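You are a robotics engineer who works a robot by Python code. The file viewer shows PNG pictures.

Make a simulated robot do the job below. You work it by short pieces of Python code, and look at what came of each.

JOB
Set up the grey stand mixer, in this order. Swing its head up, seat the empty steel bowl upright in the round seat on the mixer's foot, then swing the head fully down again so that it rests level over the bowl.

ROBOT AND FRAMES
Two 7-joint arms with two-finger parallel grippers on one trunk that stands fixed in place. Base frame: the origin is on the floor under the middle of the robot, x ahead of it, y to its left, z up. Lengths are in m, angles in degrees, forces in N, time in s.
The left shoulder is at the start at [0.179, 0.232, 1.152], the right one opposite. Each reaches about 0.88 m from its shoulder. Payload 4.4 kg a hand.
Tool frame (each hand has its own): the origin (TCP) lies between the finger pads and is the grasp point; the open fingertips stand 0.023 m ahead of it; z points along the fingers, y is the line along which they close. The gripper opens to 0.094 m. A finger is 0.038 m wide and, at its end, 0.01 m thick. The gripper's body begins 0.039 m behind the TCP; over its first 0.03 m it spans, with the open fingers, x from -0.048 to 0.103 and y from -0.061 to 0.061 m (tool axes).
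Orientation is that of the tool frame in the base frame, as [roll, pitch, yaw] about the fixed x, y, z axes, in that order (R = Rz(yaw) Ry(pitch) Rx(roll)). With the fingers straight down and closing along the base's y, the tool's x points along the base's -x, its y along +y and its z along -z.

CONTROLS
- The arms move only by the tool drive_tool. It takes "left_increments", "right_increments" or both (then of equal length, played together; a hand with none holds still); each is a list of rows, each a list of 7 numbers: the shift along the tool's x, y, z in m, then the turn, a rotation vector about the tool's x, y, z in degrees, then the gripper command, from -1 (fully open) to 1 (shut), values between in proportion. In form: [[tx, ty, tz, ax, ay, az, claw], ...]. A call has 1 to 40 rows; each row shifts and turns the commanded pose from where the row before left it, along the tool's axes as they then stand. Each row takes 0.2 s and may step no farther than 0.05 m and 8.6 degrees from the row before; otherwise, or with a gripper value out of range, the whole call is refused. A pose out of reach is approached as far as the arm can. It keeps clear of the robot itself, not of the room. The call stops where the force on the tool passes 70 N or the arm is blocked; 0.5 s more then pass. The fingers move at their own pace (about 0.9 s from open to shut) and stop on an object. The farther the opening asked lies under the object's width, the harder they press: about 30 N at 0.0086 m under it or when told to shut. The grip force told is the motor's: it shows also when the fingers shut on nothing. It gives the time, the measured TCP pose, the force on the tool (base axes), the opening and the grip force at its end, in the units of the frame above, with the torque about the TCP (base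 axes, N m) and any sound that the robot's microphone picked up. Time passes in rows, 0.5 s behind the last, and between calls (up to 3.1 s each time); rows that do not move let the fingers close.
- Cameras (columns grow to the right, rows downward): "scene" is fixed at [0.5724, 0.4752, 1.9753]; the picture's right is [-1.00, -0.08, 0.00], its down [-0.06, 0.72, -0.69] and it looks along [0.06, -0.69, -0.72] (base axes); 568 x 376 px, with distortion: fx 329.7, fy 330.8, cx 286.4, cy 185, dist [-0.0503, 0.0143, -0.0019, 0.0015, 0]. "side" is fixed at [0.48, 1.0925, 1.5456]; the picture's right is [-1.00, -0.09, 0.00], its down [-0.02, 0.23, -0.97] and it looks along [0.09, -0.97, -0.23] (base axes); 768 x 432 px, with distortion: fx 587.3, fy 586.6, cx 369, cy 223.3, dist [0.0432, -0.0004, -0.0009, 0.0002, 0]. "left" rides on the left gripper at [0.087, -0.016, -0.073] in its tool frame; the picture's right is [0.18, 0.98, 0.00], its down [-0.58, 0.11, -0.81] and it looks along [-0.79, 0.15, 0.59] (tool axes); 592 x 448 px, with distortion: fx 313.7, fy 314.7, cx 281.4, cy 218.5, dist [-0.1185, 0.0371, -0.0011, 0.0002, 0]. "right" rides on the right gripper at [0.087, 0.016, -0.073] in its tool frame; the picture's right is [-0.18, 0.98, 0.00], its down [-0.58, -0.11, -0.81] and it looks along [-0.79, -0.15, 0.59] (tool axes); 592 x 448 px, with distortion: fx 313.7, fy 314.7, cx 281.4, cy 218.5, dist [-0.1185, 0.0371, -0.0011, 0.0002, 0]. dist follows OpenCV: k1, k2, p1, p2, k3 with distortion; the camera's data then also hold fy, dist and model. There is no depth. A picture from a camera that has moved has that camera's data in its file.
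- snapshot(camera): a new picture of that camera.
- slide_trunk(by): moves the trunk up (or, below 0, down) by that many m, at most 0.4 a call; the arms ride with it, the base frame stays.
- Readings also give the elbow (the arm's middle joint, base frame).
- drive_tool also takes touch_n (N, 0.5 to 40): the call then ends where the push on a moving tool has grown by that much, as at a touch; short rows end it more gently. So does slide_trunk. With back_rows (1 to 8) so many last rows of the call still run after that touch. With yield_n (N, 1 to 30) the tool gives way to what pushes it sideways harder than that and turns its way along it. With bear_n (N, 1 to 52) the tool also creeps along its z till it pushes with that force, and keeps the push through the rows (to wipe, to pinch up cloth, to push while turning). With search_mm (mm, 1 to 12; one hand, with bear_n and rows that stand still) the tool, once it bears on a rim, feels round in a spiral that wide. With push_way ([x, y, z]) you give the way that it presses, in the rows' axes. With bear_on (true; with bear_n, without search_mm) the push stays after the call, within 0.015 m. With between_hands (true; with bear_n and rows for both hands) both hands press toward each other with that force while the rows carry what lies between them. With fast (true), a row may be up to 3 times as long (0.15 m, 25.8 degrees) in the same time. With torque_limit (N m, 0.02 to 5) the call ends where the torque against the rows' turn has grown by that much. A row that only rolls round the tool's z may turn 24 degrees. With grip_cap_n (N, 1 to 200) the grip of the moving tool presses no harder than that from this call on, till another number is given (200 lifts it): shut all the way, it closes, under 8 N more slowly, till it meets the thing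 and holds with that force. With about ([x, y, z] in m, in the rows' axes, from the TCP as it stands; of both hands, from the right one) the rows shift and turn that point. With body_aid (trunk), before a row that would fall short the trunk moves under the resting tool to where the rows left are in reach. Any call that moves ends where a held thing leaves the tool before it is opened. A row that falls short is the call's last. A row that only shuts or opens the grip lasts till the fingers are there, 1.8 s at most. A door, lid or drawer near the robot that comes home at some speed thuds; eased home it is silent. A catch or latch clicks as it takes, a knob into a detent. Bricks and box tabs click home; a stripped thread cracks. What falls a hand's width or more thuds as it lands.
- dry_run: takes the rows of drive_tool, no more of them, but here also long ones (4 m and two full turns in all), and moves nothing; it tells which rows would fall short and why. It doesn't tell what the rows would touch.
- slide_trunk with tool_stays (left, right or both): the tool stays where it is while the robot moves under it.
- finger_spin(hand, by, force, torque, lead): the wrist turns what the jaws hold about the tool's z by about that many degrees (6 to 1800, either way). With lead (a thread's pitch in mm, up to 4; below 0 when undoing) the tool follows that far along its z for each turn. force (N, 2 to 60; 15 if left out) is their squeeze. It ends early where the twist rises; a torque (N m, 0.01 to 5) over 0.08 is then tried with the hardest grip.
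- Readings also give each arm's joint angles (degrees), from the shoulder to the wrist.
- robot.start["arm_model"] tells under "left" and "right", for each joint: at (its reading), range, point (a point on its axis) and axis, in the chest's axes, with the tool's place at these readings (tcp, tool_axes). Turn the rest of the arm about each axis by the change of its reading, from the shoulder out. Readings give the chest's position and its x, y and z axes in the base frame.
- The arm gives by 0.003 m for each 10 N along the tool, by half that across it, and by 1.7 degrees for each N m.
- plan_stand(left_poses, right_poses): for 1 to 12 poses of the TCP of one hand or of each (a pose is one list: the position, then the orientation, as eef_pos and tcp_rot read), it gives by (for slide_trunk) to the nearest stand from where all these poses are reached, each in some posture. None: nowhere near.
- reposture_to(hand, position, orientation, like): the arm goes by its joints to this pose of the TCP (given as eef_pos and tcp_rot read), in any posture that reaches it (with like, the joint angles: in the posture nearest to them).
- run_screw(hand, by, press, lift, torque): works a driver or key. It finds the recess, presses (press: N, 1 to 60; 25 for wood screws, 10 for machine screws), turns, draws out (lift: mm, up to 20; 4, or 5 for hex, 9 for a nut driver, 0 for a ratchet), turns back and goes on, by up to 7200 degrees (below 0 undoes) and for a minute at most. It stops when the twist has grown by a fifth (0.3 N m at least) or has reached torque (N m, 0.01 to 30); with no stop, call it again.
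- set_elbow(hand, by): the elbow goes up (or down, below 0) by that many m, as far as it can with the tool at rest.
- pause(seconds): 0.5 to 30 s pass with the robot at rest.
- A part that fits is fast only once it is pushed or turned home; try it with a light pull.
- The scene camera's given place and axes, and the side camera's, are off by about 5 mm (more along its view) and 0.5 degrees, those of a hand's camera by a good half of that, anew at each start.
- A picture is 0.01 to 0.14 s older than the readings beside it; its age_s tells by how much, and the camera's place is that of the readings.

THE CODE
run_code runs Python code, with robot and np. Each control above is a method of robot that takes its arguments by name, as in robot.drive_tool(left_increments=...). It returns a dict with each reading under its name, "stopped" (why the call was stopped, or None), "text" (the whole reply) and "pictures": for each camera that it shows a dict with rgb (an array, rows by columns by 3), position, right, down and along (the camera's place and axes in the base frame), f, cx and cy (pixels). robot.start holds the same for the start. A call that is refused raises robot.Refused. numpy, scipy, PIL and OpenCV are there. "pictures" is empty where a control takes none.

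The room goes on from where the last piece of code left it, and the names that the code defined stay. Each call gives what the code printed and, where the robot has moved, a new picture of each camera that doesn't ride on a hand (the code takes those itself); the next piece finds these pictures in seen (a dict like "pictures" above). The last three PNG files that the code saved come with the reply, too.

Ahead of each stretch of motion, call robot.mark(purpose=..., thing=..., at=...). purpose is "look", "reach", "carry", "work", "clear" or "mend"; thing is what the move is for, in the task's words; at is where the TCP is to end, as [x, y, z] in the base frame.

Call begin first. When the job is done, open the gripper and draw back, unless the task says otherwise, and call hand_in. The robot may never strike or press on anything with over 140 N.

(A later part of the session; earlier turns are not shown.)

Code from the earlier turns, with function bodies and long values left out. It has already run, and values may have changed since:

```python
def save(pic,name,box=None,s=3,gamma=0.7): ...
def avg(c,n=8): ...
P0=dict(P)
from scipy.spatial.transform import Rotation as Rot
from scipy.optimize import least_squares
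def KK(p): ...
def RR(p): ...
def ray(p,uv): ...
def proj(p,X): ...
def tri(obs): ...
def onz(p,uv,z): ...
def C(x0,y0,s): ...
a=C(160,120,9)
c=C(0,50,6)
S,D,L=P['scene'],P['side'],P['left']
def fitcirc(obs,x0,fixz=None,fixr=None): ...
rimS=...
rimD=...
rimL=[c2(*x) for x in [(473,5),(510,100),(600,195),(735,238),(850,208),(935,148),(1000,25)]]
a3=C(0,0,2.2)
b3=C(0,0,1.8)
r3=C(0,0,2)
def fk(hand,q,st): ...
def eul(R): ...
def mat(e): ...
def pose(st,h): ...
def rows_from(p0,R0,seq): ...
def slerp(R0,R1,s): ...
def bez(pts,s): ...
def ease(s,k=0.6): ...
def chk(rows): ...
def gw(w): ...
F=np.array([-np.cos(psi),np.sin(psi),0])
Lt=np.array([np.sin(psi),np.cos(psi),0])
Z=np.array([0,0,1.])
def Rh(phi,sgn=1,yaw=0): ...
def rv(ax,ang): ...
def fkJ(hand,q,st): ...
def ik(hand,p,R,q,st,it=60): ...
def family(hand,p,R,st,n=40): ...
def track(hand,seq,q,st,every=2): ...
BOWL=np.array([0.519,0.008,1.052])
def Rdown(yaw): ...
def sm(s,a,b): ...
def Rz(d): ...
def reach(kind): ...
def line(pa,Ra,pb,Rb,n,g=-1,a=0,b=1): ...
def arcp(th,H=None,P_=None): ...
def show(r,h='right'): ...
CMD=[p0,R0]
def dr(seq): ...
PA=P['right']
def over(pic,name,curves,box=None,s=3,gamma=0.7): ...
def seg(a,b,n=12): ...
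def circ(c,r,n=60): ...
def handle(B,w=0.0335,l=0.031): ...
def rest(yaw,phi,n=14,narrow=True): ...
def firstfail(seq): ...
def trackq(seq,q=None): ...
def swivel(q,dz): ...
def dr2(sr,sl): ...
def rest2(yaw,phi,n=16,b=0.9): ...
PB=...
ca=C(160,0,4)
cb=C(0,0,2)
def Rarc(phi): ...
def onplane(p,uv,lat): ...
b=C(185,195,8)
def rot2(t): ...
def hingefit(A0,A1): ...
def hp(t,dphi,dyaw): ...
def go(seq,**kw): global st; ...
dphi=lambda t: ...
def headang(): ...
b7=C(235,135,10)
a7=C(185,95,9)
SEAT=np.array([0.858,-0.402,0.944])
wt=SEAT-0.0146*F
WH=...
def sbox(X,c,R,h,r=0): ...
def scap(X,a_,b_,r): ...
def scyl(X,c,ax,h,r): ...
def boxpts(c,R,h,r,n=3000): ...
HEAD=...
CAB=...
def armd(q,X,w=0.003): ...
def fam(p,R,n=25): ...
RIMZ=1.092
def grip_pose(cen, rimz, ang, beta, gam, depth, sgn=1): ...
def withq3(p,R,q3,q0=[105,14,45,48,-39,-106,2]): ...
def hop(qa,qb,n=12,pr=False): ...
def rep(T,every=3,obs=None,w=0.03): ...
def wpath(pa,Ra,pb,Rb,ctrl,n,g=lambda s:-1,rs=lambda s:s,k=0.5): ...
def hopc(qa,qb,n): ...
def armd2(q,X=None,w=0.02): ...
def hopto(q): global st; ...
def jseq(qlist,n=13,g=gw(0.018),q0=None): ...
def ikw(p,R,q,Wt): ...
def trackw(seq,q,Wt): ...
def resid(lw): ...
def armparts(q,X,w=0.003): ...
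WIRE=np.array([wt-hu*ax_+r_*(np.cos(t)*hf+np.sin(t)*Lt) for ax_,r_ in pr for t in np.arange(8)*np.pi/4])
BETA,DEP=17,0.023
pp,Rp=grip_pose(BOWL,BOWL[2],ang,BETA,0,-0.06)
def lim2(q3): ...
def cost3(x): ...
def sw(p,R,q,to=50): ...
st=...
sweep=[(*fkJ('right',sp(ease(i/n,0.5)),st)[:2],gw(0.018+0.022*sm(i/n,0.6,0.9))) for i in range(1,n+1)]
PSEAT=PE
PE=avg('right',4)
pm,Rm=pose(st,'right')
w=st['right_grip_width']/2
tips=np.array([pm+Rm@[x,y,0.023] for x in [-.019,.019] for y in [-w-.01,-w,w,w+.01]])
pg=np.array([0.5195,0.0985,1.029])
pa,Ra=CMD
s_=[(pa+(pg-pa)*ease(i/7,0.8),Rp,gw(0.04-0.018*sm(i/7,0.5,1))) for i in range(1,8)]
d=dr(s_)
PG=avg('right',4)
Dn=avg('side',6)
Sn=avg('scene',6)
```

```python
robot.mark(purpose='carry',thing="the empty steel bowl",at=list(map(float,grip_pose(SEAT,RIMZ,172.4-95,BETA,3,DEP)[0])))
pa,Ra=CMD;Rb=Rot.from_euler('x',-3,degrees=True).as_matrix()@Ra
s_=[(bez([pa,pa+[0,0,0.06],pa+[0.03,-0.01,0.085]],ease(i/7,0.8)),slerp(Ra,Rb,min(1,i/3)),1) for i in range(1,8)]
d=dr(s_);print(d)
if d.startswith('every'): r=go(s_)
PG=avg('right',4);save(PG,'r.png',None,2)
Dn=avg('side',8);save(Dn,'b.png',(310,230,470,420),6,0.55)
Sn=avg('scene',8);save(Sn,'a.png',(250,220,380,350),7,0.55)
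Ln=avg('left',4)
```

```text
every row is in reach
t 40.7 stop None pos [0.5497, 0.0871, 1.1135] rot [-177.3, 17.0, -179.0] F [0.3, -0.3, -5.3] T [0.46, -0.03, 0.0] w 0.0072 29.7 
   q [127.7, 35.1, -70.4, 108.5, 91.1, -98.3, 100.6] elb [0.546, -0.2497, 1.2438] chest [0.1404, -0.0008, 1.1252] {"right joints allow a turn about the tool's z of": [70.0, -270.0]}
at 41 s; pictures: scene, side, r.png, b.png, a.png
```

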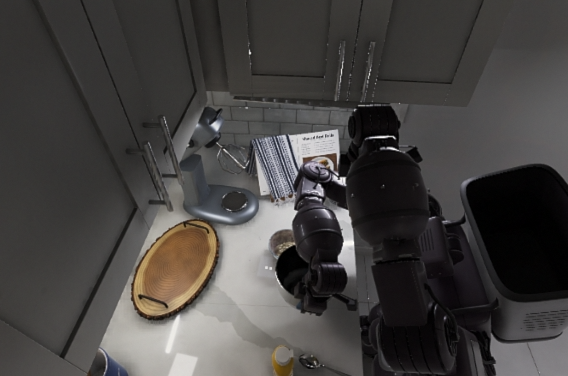

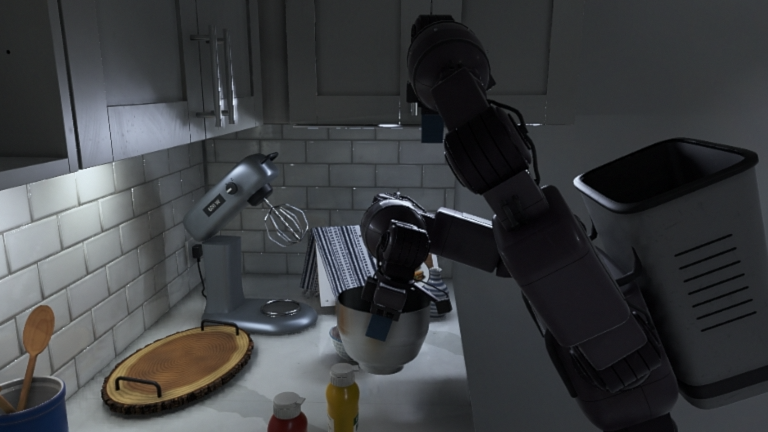

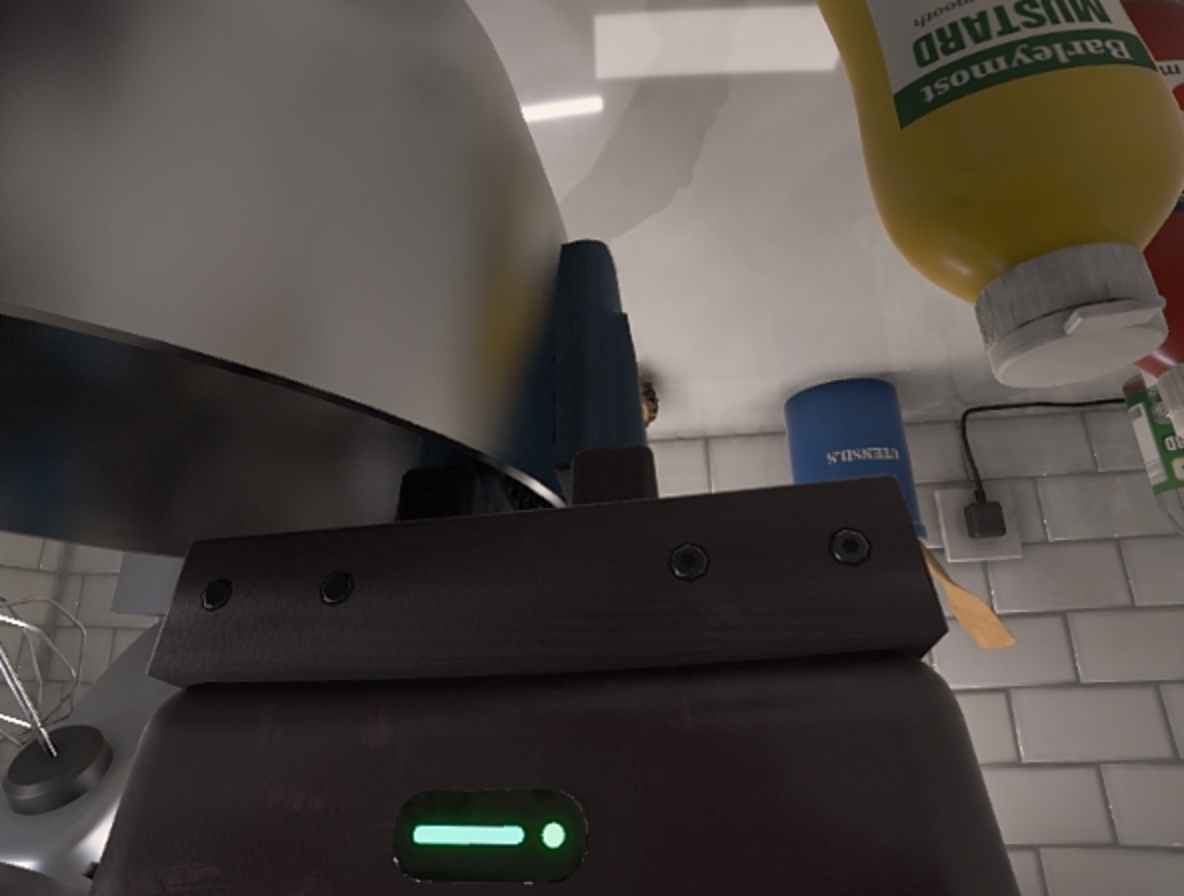

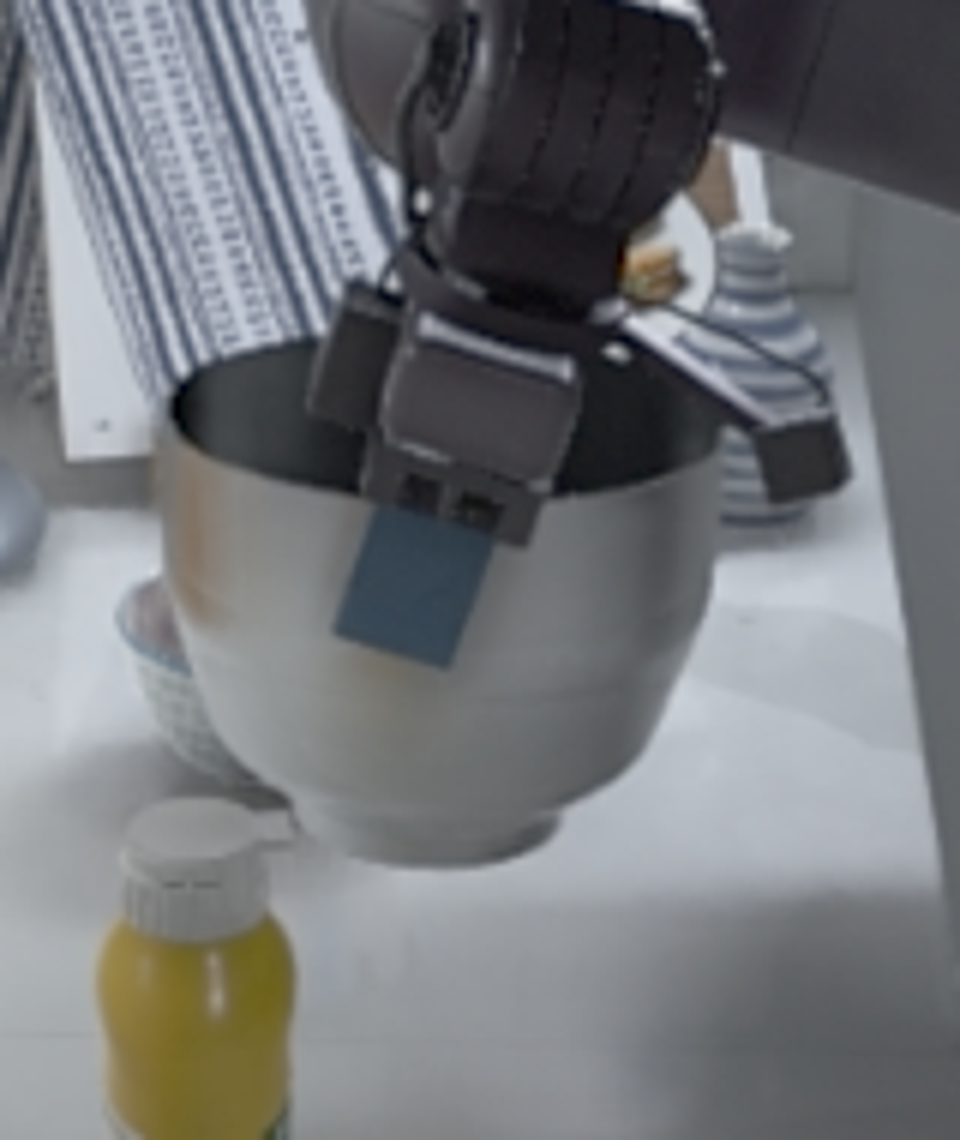

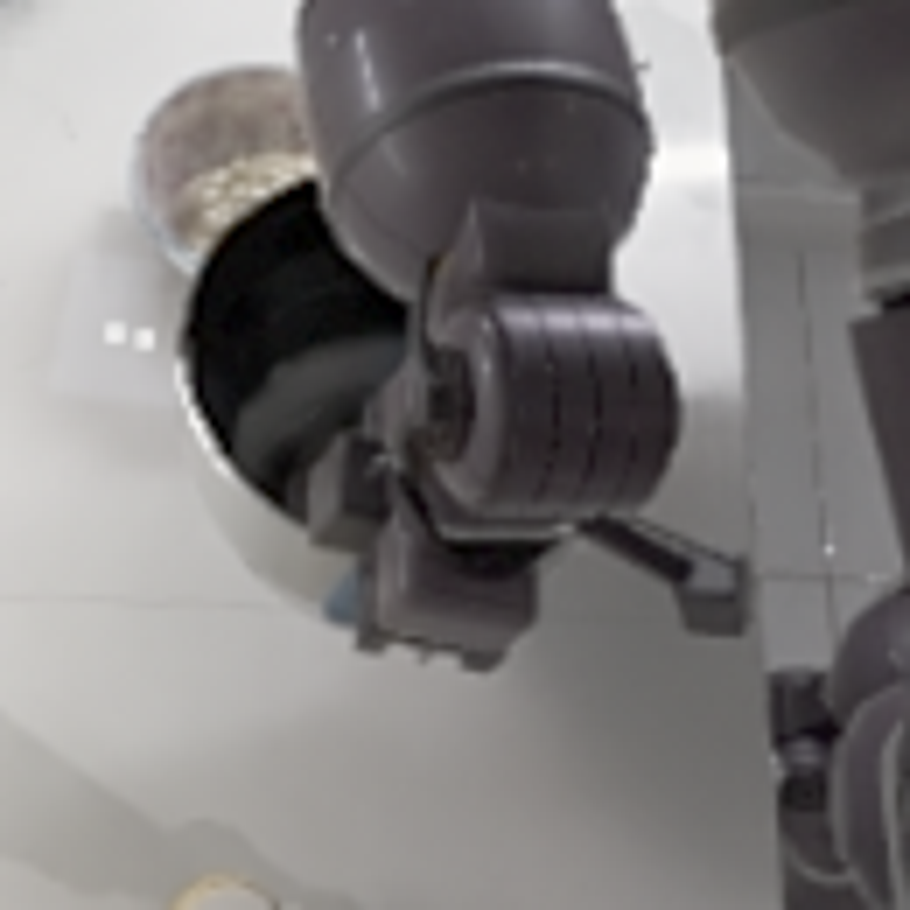

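```python
def cres(obs,cen,nrm,r):
    out=[]
    for p,uvs,wgt in obs:
        for uv in uvs:
            o,d=ray(p,uv);q=o+d*((cen-o)@nrm)/(d@nrm);v=q-cen;v/=np.linalg.norm(v);t=np.cross(nrm,v)
            th=np.linspace(-0.6,0.6,41);U=proj(p,cen+r*(np.cos(th)[:,None]*v+np.sin(th)[:,None]*t));k=np.clip(np.argmin(np.linalg.norm(U-uv,axis=1)),1,39)
            dd=U[k+1]-U[k-1];dd/=np.linalg.norm(dd);e=uv-U[k];out.append(wgt*(e[0]*dd[1]-e[1]*dd[0]))
    return np.array(out)
def nv_(x): n=np.array([x[0],x[1],1.]);return n/np.linalg.norm(n)
b8=C(310,230,6);a8=C(250,220,7)
rim=[(Dn,[b8(*u) for u in [(168,410),(200,368),(260,345),(315,335),(200,452),(270,478),(350,494),(570,498),(650,483),(712,453)]],1),
     (Sn,[a8(*u) for u in [(312,175),(245,215),(200,272),(178,350),(195,430),(240,487),(300,526)]],1),
     (PG,[cb(*u) for u in [(5,303),(150,335),(300,385),(450,442),(540,488),(5,530),(90,545),(180,556)]],0.25)]
foot=[(Dn,[b8(*u) for u in [(560,830),(530,853),(480,866),(430,869),(370,863),(325,848)]],1)]
s=least_squares(lambda x:cres(rim,x[:3],nv_(x[3:]),0.0925),[0.55,0,1.135,0,0],x_scale=0.01,diff_step=None);print(s.x,np.degrees(s.x[3:]),s.fun.round(1))
cen,nrm=s.x[:3],nv_(s.x[3:])
for rf in [0.044,0.046,0.048]:
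    s2=least_squares(lambda x:cres(foot,cen-x[0]*nrm,nrm,rf),[0.15],x_scale=0.01);print(rf,s2.x,s2.fun.round(1))
pm,Rm=pose(st,'right');cT=Rm.T@(cen-pm);nT=Rm.T@nrm;print(cT,nT,cen-pm)
def circn(c,n,r,k=60):
    u=np.cross(n,[0,1,0]);u/=np.linalg.norm(u);v=np.cross(n,u);t=np.linspace(0,2*np.pi,k)[:,None];return c+r*(np.cos(t)*u+np.sin(t)*v)
over(Dn,'b.png',[circn(cen,nrm,.0925),circn(cen-.151*nrm,nrm,.046)],(310,230,470,420),6,0.55)
over(Ln,'l.png',[circn(cen,nrm,.0925),circ(SEAT,0.053)],(0,0,400,200),3,0.55)
over(PSEAT,'r.png',[circ(SEAT,0.053)],(0,270,130,430),6,0.55)
```

```text
[ 0.5496 -0.0049  1.1304 -0.0449 -0.0597] [-2.5739 -3.4232] [ 1.4  0.1 -0.7 -1.1  0.5  0.8  1.   1.5  1.5  0.7 -0.6 -0.1  0.  -0.5 -0.8 -0.3  0.3  0.4 -0.6 -0.5 -0.9 -1.3  0.9  0.9  1.2]
0.044 [0.139] [-2.1 -0.5  0.1  0.3  0.1  0.2]
0.046 [0.1378] [-1.2 -0.3  0.1  0.2  0.1  0.2]
0.048 [0.1367] [-0.4 -0.1  0.   0.  -0.   0.2]
[-0.0033 -0.0926 -0.0123] [-0.2477 -0.1043 -0.9632] [-0.0001 -0.092   0.0169]
at 41 s; pictures: b.png, l.png, r.png
```

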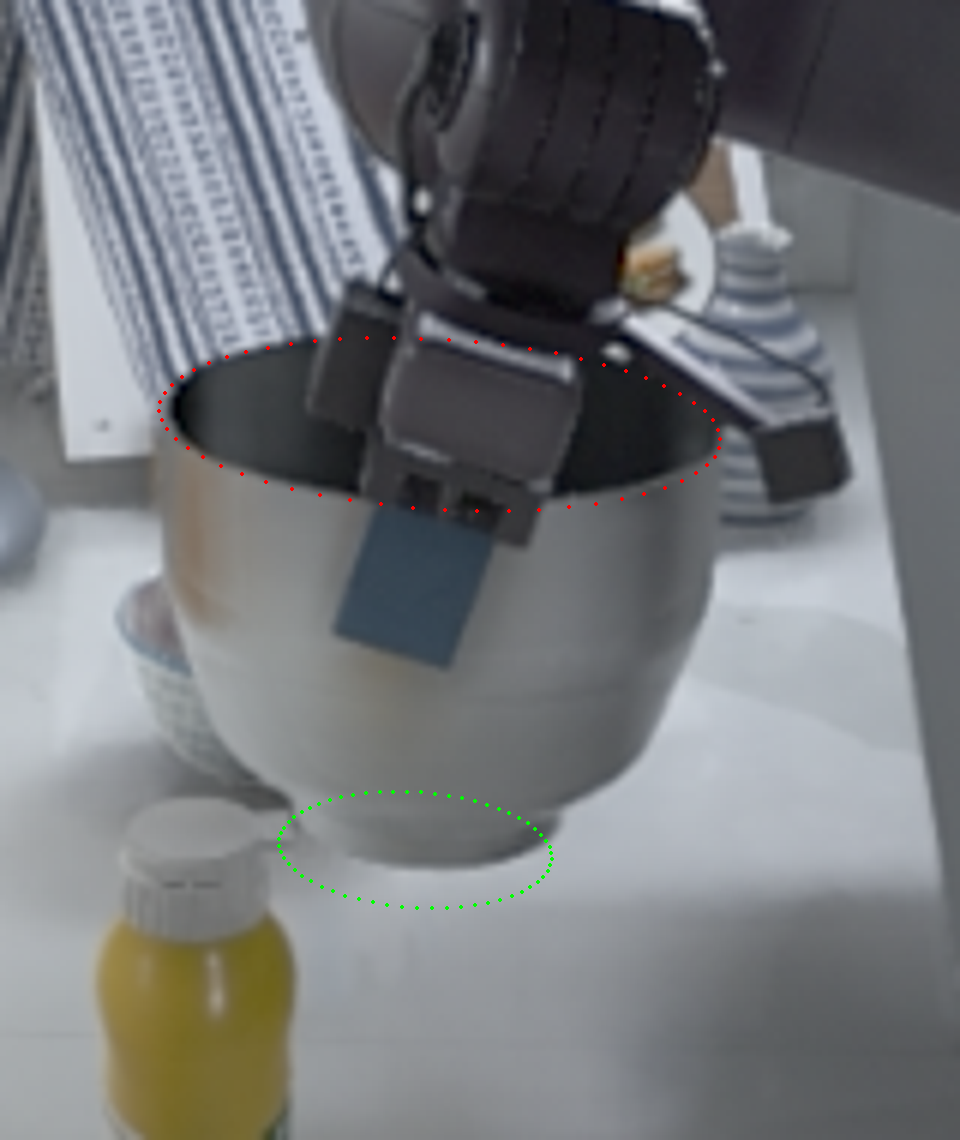

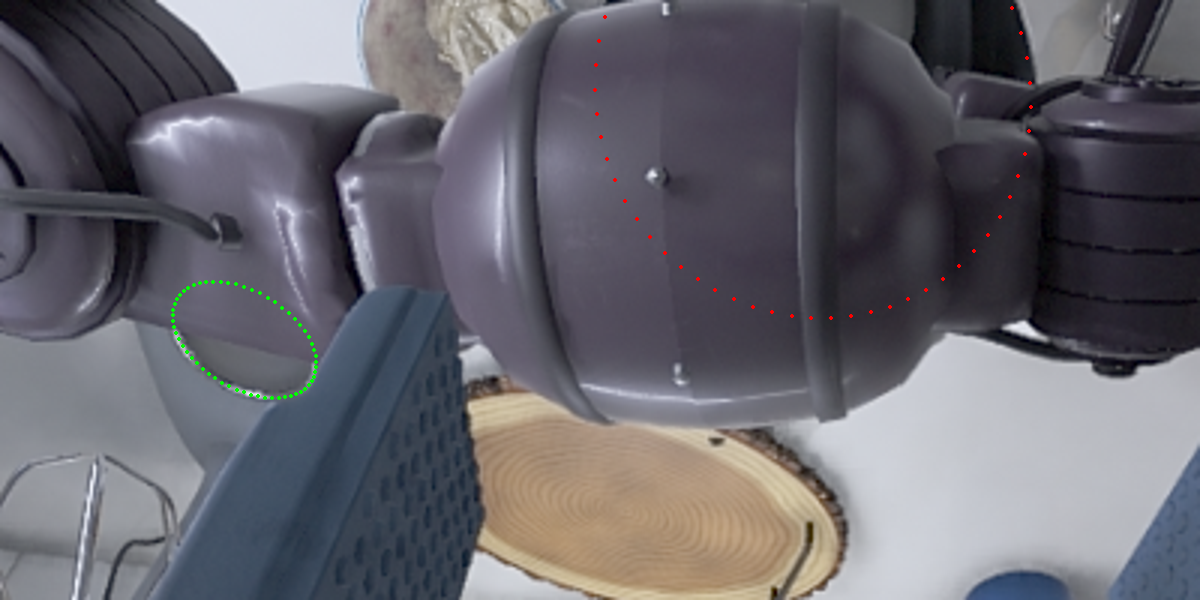

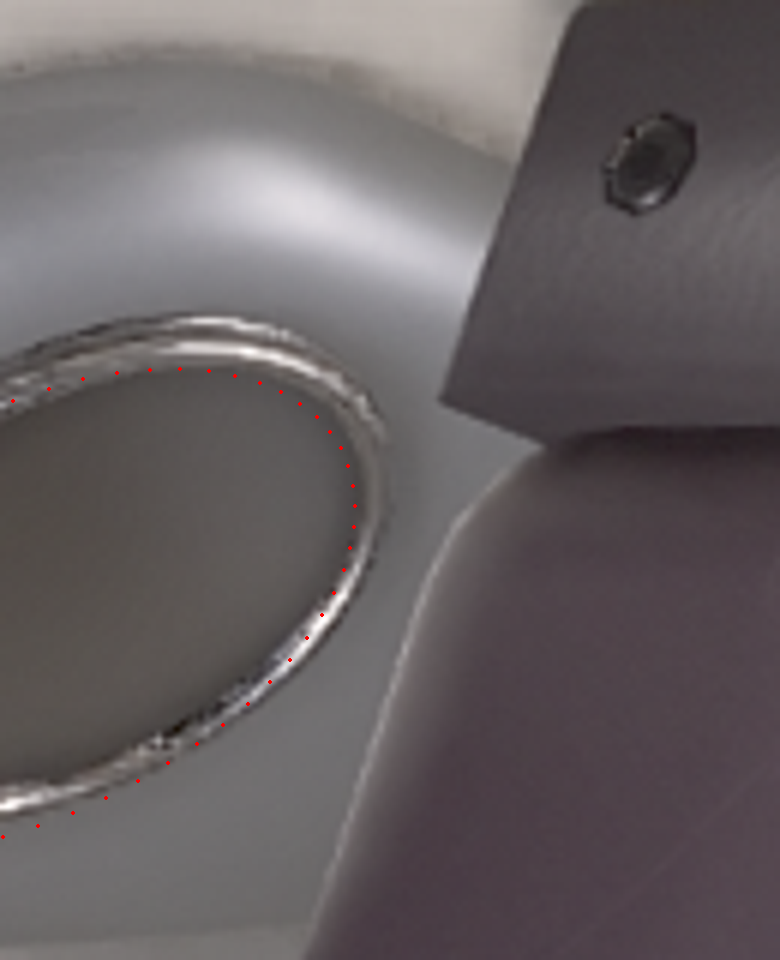

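```python
print(robot.snapshot(camera='right').keys())
save(PE,'a.png',(0,160,340,260),4,0.55)
save(PE,'b.png',(160,100,400,280),5,0.5)
save(PB,'c.png',(0,50,130,260),5,0.55)
```

```text
dict_keys(['stopped', 'text', 'taken', 'pictures'])
at 41 s; pictures: a.png, b.png, c.png
```

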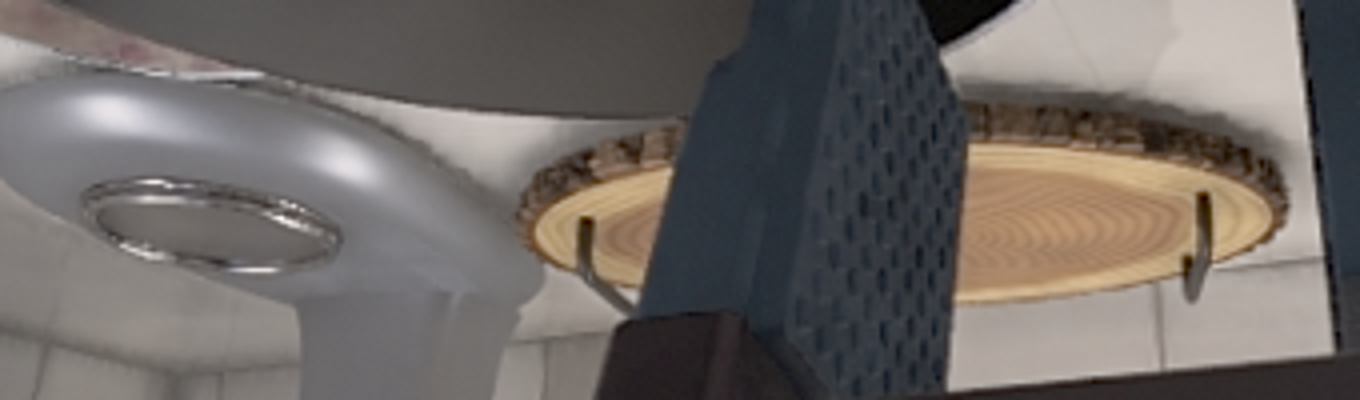

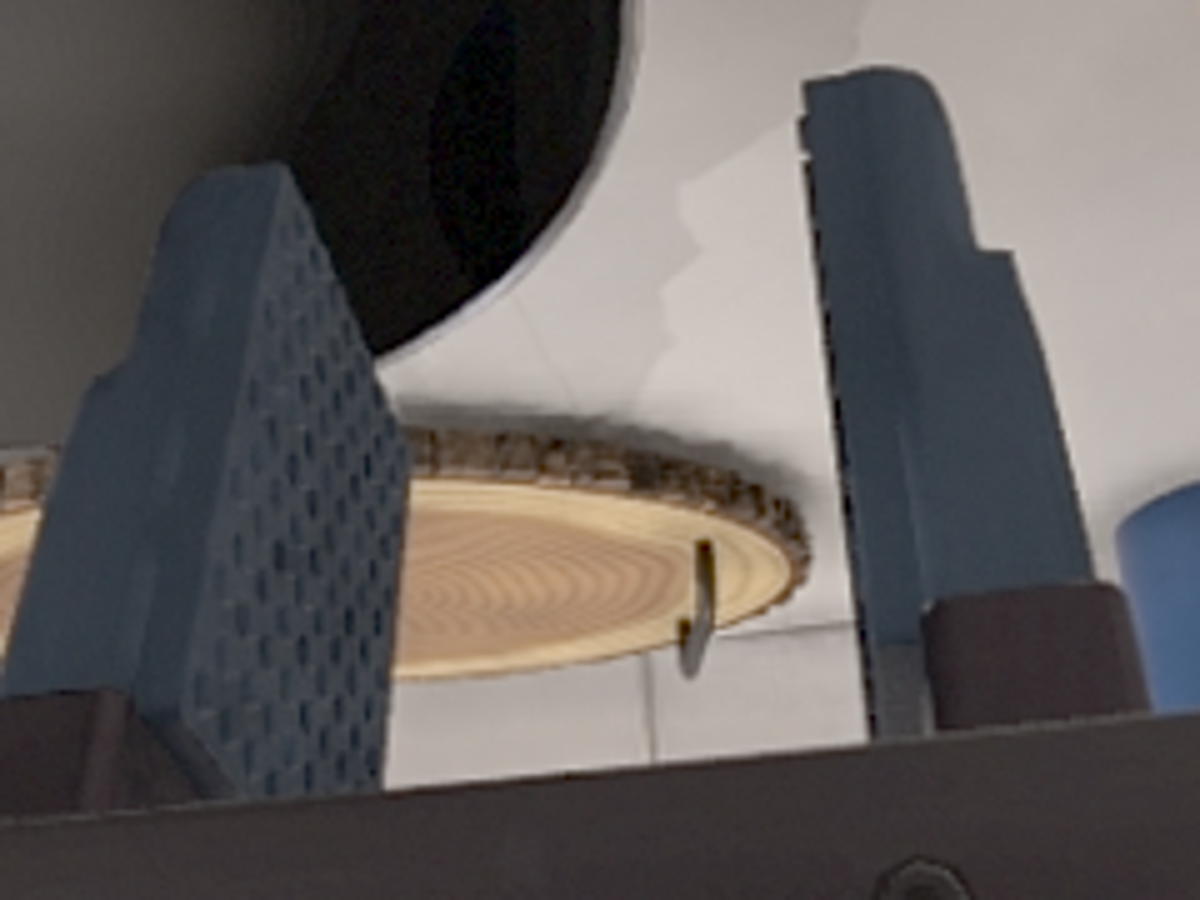

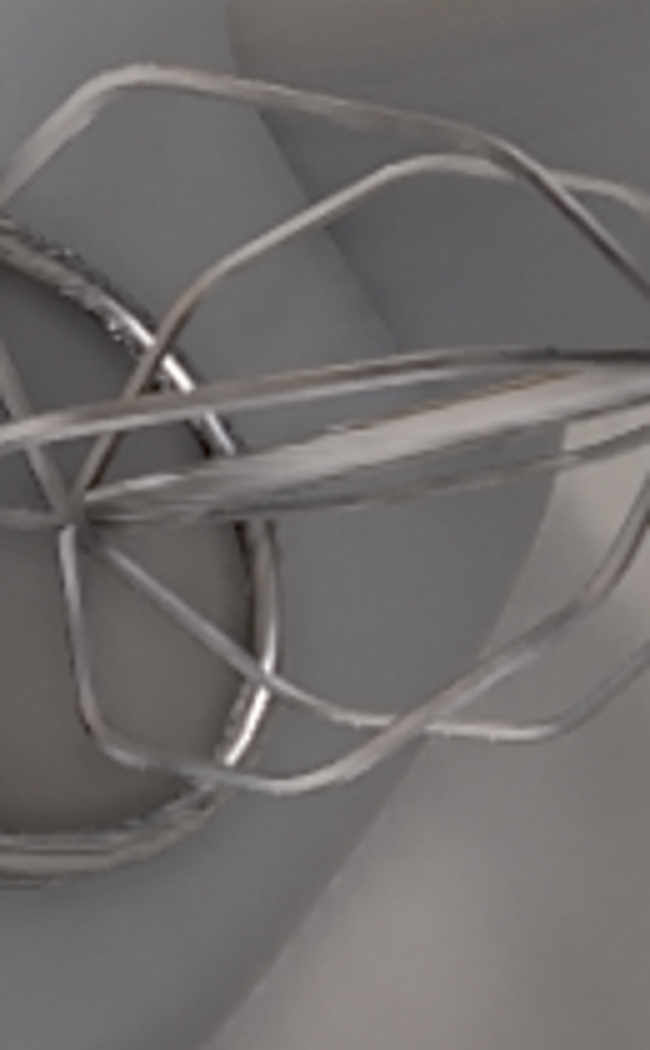

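```python
def adj(p,x):
    q={k:v for k,v in p.items()};R=RR(p);q['position']=np.array(p['position'])+R.T@x[:3];R2=Rot.from_rotvec(x[3:]).as_matrix()@R;q['right'],q['down'],q['along']=R2;return q
e4=C(0,160,4);e5=C(160,100,5);c5=C(0,50,5);pa6=C(120,0,6);ps6=C(0,270,6);d16=C(250,290,16);d5=C(320,220,5);s7=C(260,220,7)
PTS=[[('S',S,a(760,437)),('D',D,b(920,290)),('L',L,c(240,695)),('R',PA,ca(997,268))],
 [('S',S,a(250,380)),('D',D,b(308,240))],[('S',S,a(410,405)),('D',D,b(507,250))],[('S',S,a(487,478)),('D',D,b(585,313))],
 [('S',S,a(433,1020)),('D',D,b(420,1120)),('R',PE,e4(586,219))],[('S',S,a(228,965)),('D',D,b(140,1085))],
 [('S',S,a3(366,675)),('D',D,b3(287,713)),('R',PE,e5(704,542)),('L',L,r3(540,351))],
 [('L',L,c(468,410)),('R',PA,ca(278,82)),('R',PB,c5(68,520)),('S',S,a(665,705))],
 [('R',PA,ca(590,262)),('R',PB,cb(283,243)),('D',D,b(755,538)),('L',L,c(340,618))],
 [('D',D,b7(655,1050)),('S',S,a7(538,660)),('R',PE,cb(10,647))],[('D',D,b7(372,728)),('S',S,a7(337,475)),('R',PE,cb(70,755))],
 [('S',S,a(905,678)),('D',D,b(1088,890)),('R',PA,pa6(35,203))]]
RING=[('R',PA,[pa6(*u) for u in [(410,20),(397,130),(410,235),(470,318),(560,327),(660,285),(760,130),(778,30)]]),
 ('R',PB,[c5(*u) for u in [(10,243),(110,312),(210,425),(265,590),(255,710),(150,830),(20,857)]]),
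 ('R',PSEAT,[ps6(*u) for u in [(10,392),(110,356),(210,350),(310,383),(368,460),(360,570),(290,660),(170,745),(20,802)]]),
 ('R',PE,[e4(*u) for u in [(85,212),(150,190),(250,199),(320,220),(336,243),(280,269),(190,263),(120,243)]]),
 ('D',D,[d16(*u) for u in [(190,300),(300,198),(480,162),(620,168),(760,210),(797,270),(690,345),(520,385),(370,380),(260,355)]]),
 ('S',S,[a7(*u) for u in [(337,970),(350,910),(400,877),(480,875),(535,903),(557,955),(535,1005),(480,1040),(400,1036),(355,1012)]]),
 ('L',L,[c(*u) for u in [(465,265),(560,310),(622,400),(595,478),(520,497),(420,457),(355,395)]])]
RIM0=[('S',S,rimS),('D',D,rimD),('L',L,rimL),('R',PE,[e4(*u) for u in [(30,5),(170,52),(330,90),(480,110),(640,121)]]+[e5(*u) for u in [(390,362),(500,295),(580,205),(628,100),(640,10)]])]
ppk,Rpk=np.array([0.5168,0.0973,1.1117]),mat([-179.9,16.9,-180.0])
MOUNT=np.array([0.087,0.016,-0.073])
def toolpose(p):
    Rt=RR(p).T@(RR(P0['right'])@mat(robot.start['right_tcp_rot']));return np.array(p['position'])-Rt@MOUNT,Rt
print(toolpose(PE)[0],ppk,toolpose(PG)[0],pm)
pE,RE=toolpose(PE);pG,RG=toolpose(PG)
SIG={'S':.5,'D':.6,'L':1.,'R':2.}
def ba(x,verbose=False):
    cal={k:x[6*i:6*i+6] for i,k in enumerate('SDLR')};out=[]
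    for k,(sp_,sr) in zip('SDLR',[(.005,.5),(.005,.5),(.003,.3),(.003,.3)]): out+= [cal[k][:3]/sp_*[1,1,.6],cal[k][3:]/np.radians(sr)]
    for ob in PTS:
        o2=[(adj(p,cal[k]),uv) for k,p,uv in ob];X,_=tri(o2)
        for (k,_,_),(p,uv) in zip(ob,o2): out.append((proj(p,X)[0]-uv)/SIG[k])
    out.append(cres([(adj(p,cal[k]),u,1/SIG[k]) for k,p,u in RING],x[24:27],Z,x[27]))
    out.append(cres([(adj(p,cal[k]),u,1/SIG[k]) for k,p,u in RIM0],x[28:31],Z,x[31]))
    out.append((proj(adj(PE,cal['R']),[pE+RE@v for v in [[.019,-.0199,.023],[.019,.0199,.023],[-.019,-.0199,.023]]])-[e5(284,162),e5(804,80),e5(410,445)]).ravel()/2.5)
    out.append((proj(adj(D,cal['D']),[pE+RE@[x_,.029,.023] for x_ in(.019,-.019)]+[pG+RG@[x_,.0128,.023] for x_ in(.019,-.019)])-[d5(412,651),d5(312,622),b8(450,671),b8(334,634)]).ravel()/.8)
    n_=nv_(x[35:37])
    out.append(cres([(adj(p,cal[k]),u,1/SIG[k]/(2 if k=='R' else 1)) for k,(p,u,_) in zip('DSR',rim)],x[32:35],n_,x[31]))
    out.append(cres([(adj(D,cal['D']),foot[0][1],1/.6)],x[32:35]-x[37]*n_,n_,x[38]));out.append([(x[38]-.046)/.002])
    if verbose: print([np.round(o,1) for o in out[-7:]])
    return np.concatenate(out)
x0=np.r_[np.zeros(24),SEAT,.054,BOWL,.093,cen,-.02,-.04,.14,.046]
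sb=least_squares(lambda y:ba(y-1),x0+1,diff_step=1e-5,x_scale=0.01,loss='soft_l1',max_nfev=25);xb=sb.x-1
print(xb[:24].reshape(4,6));print('seat',xb[24:28],'bowl0',xb[28:32],'held',xb[32:35],np.degrees(xb[35:37]),'h,rf',xb[37:]);print(np.sqrt(np.mean(ba(xb,True)**2)))
print(np.sqrt(np.diag(np.linalg.inv(sb.jac.T@sb.jac)))[24:])
```

```text
[0.517  0.098  1.1114] [0.5168 0.0973 1.1117] [0.5514 0.0879 1.1133] [0.5497 0.0871 1.1135]
[[-0.0021  0.0027 -0.002  -0.0004 -0.0021  0.0055]
 [ 0.0001 -0.0019 -0.0127  0.0017  0.0008  0.0015]
 [ 0.0018  0.0013  0.0035  0.0019 -0.0013 -0.0005]
 [ 0.002   0.0005 -0.0058  0.0015  0.0012  0.0028]]
seat [ 0.8587 -0.3986  0.9476  0.0523] bowl0 [0.519  0.0105 1.051  0.0931] held [ 0.5483 -0.0022  1.1317] [-1.7469 -3.1233] h,rf [0.1412 0.0462]
[array([-0.1,  0.2,  0.1,  0.1,  0.5, -0.8, -0.8, -0.1,  0.2,  0.3, -0.2, -0.2, -0.4,  0.1,  0.2, -0.1, -0.2,  0.2,  0.9,  0.7, -0.2, -0. ,  0.2,
        0.2, -0.3, -0.5, -0.8, -1.2, -0.3, -0.1, -0.3, -0.3,  0.1, -0.1, -0.2,  0.2,  0.4,  0.1,  0.3, -0.2,  0.2,  0.3,  1.2, -0.8, -0.6,  0.9,
        1.2,  0.4, -0.6, -1.3,  0.2,  0.4, -0.6, -1. , -0.5,  0.3, -0.7, -0.5, -0.7]), array([-0.2,  0.6,  2.3,  0.7, -1.1, -1.1,  0.3,  1. ,  1.1, -0.2, -0.5, -0.8,  0.2,  0.6, -0.2, -0.1, -0.3,  1. ,  0. , -0.1, -0.7, -0.5, -0.6,
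        0. , -0.2, -0. ,  0. , -0.4,  0.6, -0.3,  0.2, -1.5, -1. , -0.4,  0.1, -0.4,  0.2, -0.1, -0. , -0.3, -0.3]), array([ 1.1, -0.8,  0. , -0.5,  1.5,  1.5]), array([ 0.5, -0.2,  0.3, -1.1, -0.4,  0.3, -0.7,  0.2]), array([ 1.1,  0.5, -0.2, -0.5, -0.4,  0.2,  0.4,  0.8,  0.7,  0.4, -0.3,  0.5,  0.7, -0.4, -1.1, -0.2,  1. , -0.1, -0.7, -0.2, -0.2, -0.3,  0.1,
        0.1,  0.4]), array([-0.1,  0.3,  0.3,  0.2, -0.3, -0.5]), array([0.1])]
0.5419008353312604
[0.0015 0.0012 0.0014 0.0004 0.001  0.0009 0.0008 0.0005 0.0011 0.0018 0.001  0.0078 0.0078 0.0015 0.0016]
at 41 s; pictures: none, as the robot has not moved
```

```python
CAL={k:xb[6*i:6*i+6] for i,k in enumerate('SDLR')};Sc,Dc=adj(S,CAL['S']),adj(D,CAL['D'])
SE=xb[24:27].copy();HB=xb[37];nrm=nv_(xb[35:37]);fT=RG.T@(xb[32:35]-HB*nrm-pG);nT=RG.T@nrm
wtop=tri([(Dc,b7(372,728)),(Sc,a7(337,475))])[0];sh=wtop-wt;print('shift',sh)
WH2,WIRE2,HEAD2=WH+sh,WIRE+sh,HEAD+sh
def upright(R):
    n_=R@nT;ax=np.cross(n_,Z);return Rot.from_rotvec(ax/np.linalg.norm(ax)*np.arcsin(np.linalg.norm(ax))).as_matrix()@R
RU=upright(RG);e_=-(RU@fT);a0=np.degrees(np.arctan2(e_[1],e_[0]));print(a0,RU@fT)
for al in [85,92,100]:
    RF=Rz(172.4-al-a0)@RU
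    for zb in [0.957,0.943]:
        p=np.r_[SE[:2],zb]-RF@fT;o=''
        for q3 in (-90,-115,-132):
            q,ok=withq3(p,RF,q3,[130,55,-120,55,115,-70,20]);o+=f' | {q[[0,3,5]].round(0)} ez {fkJ("right",q,st)[3][3][2]:.2f} {armparts(q,WH2)} {armparts(q,WIRE2)}'
        print(al,zb,o)
```

```text
shift [-0.      0.0033  0.0002]
88.45325023455206 [-0.0024 -0.089  -0.1179]
85 0.957  | [121.  65. -78.] ez 1.23 [2, 6, 4, -7] [4, 6, 9, -3] | [133.  65. -68.] ez 1.28 [2, 6, 4, 2] [4, 6, 9, 5] | [141.  65. -61.] ez 1.31 [2, 6, 4, 9] [4, 6, 8, 12]
85 0.943  | [120.  66. -77.] ez 1.22 [8, 8, -1, -10] [15, 9, 6, -8] | [132.  66. -67.] ez 1.27 [8, 8, -1, -3] [15, 9, 6, 0] | [140.  65. -60.] ez 1.30 [8, 8, -3, 4] [15, 9, 5, 6]
92 0.957  | [121.  61. -80.] ez 1.22 [3, 8, 9, -12] [10, 8, 16, -10] | [133.  61. -70.] ez 1.27 [3, 8, 8, -3] [10, 8, 16, -1] | [140.  60. -63.] ez 1.30 [3, 8, 8, 5] [10, 8, 15, 6]
92 0.943  | [120.  62. -79.] ez 1.22 [11, 10, 2, -15] [13, 10, 7, -15] | [131.  61. -69.] ez 1.27 [11, 10, 2, -8] [13, 10, 7, -7] | [139.  61. -62.] ez 1.30 [11, 10, 1, -1] [13, 10, 7, 0]
100 0.957  | [121.  55. -82.] ez 1.22 [5, 11, 13, -17] [11, 12, 16, -17] | [131.  55. -72.] ez 1.26 [5, 11, 12, -8] [11, 12, 16, -8] | [138.  55. -66.] ez 1.29 [5, 11, 12, 0] [11, 12, 16, 0]
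100 0.943  | [119.  56. -81.] ez 1.21 [13, 13, 7, -21] [13, 13, 9, -21] | [130.  56. -71.] ez 1.26 [13, 13, 7, -13] [13, 13, 8, -13] | [137.  55. -65.] ez 1.29 [13, 13, 6, -6] [13, 13, 8, -6]
at 41 s; pictures: none, as the robot has not moved
```

```python
AL=86
def dirA(al): return F*np.cos(np.radians(al))+Lt*np.sin(np.radians(al))
RF0=Rz(172.4-AL-a0)@RU;RF=Rot.from_rotvec(np.cross(Z,dirA(AL))*np.radians(1.3)).as_matrix()@RF0
CMD[:]=pose(st,'right');pa,Ra=CMD;f0=pa+Ra@fT
fpre=np.r_[SE[:2],0.962]+0.115*dirA(72)
n=16
s_=[]
for i in range(1,n+1):
    u=ease(i/n,0.8);R=slerp(Ra,RF,min(1,u*1.2));f_=bez([f0,f0+[0.14,-0.03,0.015],fpre+0.12*dirA(68)+0.012*Z,fpre],u);s_.append((f_-R@fT,R,1))
    print(f_.round(3),np.linalg.norm(f_[:2]-[.622,-.193]).round(3),end='; ')
chk(rows_from(*CMD,s_));d=dr(s_);print(d)
if d.startswith('every'):
    robot.mark(purpose='carry',thing="the empty steel bowl",at=list(map(float,np.r_[SE[:2],0.943]-RF@fT)))
    r=go(s_)
    qn=np.array(r['right_joint angles']);q2,_=withq3(*fkJ('right',qn,st)[:2],-131,qn);dz=fkJ('right',q2,st)[3][3][2]-fkJ('right',qn,st)[3][3][2];print(dz,armd(q2,CAB))
    if not r['stopped'] and 0.01<dz<0.16 and armd(q2,CAB)[0]>0.035:
        r=robot.set_elbow(hand='right',by=float(dz));st={**st,**r};show(r)
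def look(box1=(225,170,405,370),box2=(195,130,315,260)):
    global PG2,Dn2,Sn2,pt,Rt
    PG2=avg('right',4);Dn2=adj(avg('side',8),CAL['D']);Sn2=adj(avg('scene',8),CAL['S']);pt,Rt=toolpose(PG2);f_=pt+Rt@fT;n_=Rt@nT
    print('foot',f_,'rel seat',f_-SE,'tilt',np.degrees(n_[:2]))
    cv=[circn(f_+HB*n_,n_,.0931),circn(f_,n_,.0462,40),circ(SE,.0523,40)]
    over(Dn2,'b.png',cv,box1,6,0.55);over(Sn2,'a.png',cv,box2,8,0.55);over(adj(PG2,CAL['R']),'r.png',[circn(f_+HB*n_,n_,.0931,200)],None,2)
look()
```

```text
[0.56  0.002 0.992] 0.205; [ 0.575 -0.002  0.993] 0.197; [ 0.597 -0.009  0.994] 0.185; [ 0.622 -0.021  0.995] 0.172; [ 0.65  -0.037  0.995] 0.159; [ 0.679 -0.057  0.993] 0.148; [ 0.708 -0.081  0.99 ] 0.141; [ 0.736 -0.108  0.987] 0.142; [ 0.761 -0.137  0.982] 0.15; [ 0.783 -0.167  0.978] 0.163; [ 0.801 -0.196  0.974] 0.179; [ 0.815 -0.223  0.97 ] 0.195; [ 0.825 -0.246  0.967] 0.21; [ 0.832 -0.265  0.964] 0.222; [ 0.836 -0.278  0.963] 0.23; [ 0.838 -0.285  0.962] 0.235; rows 16 max step 0.0389 0.54
every row is in reach
t 45.0 stop None pos [0.8418, -0.1942, 1.0803] rot [-172.5, 15.0, -179.8] F [0.4, 0.1, -6.3] T [0.49, -0.01, 0.03] w 0.0072 30.6 
   q [116.6, 54.4, -75.9, 71.0, 83.1, -89.2, 43.2] elb [0.5258, -0.384, 1.203] chest [0.1401, -0.0011, 1.1241] {"right joints allow a turn about the tool's z of": [130.0, -210.0]}
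0.12909758926222503 (0.051, 'elbow')
t 47.1 stop None pos [0.841, -0.1947, 1.0799] rot [-172.6, 15.1, -179.8] F [0.7, 0.8, -5.1] T [0.48, -0.04, 0.0] w 0.0072 30.2 
   q [144.4, 48.5, -130.1, 70.6, 120.4, -62.4, 37.5] elb [0.5007, -0.3238, 1.3256] chest [0.1386, -0.0005, 1.1248] {}
foot [ 0.8359 -0.2859  0.9664] rel seat [-0.0228  0.1127  0.0188] tilt [0.3076 1.5249]
at 47 s; pictures: scene, side, b.png, a.png, r.png
```

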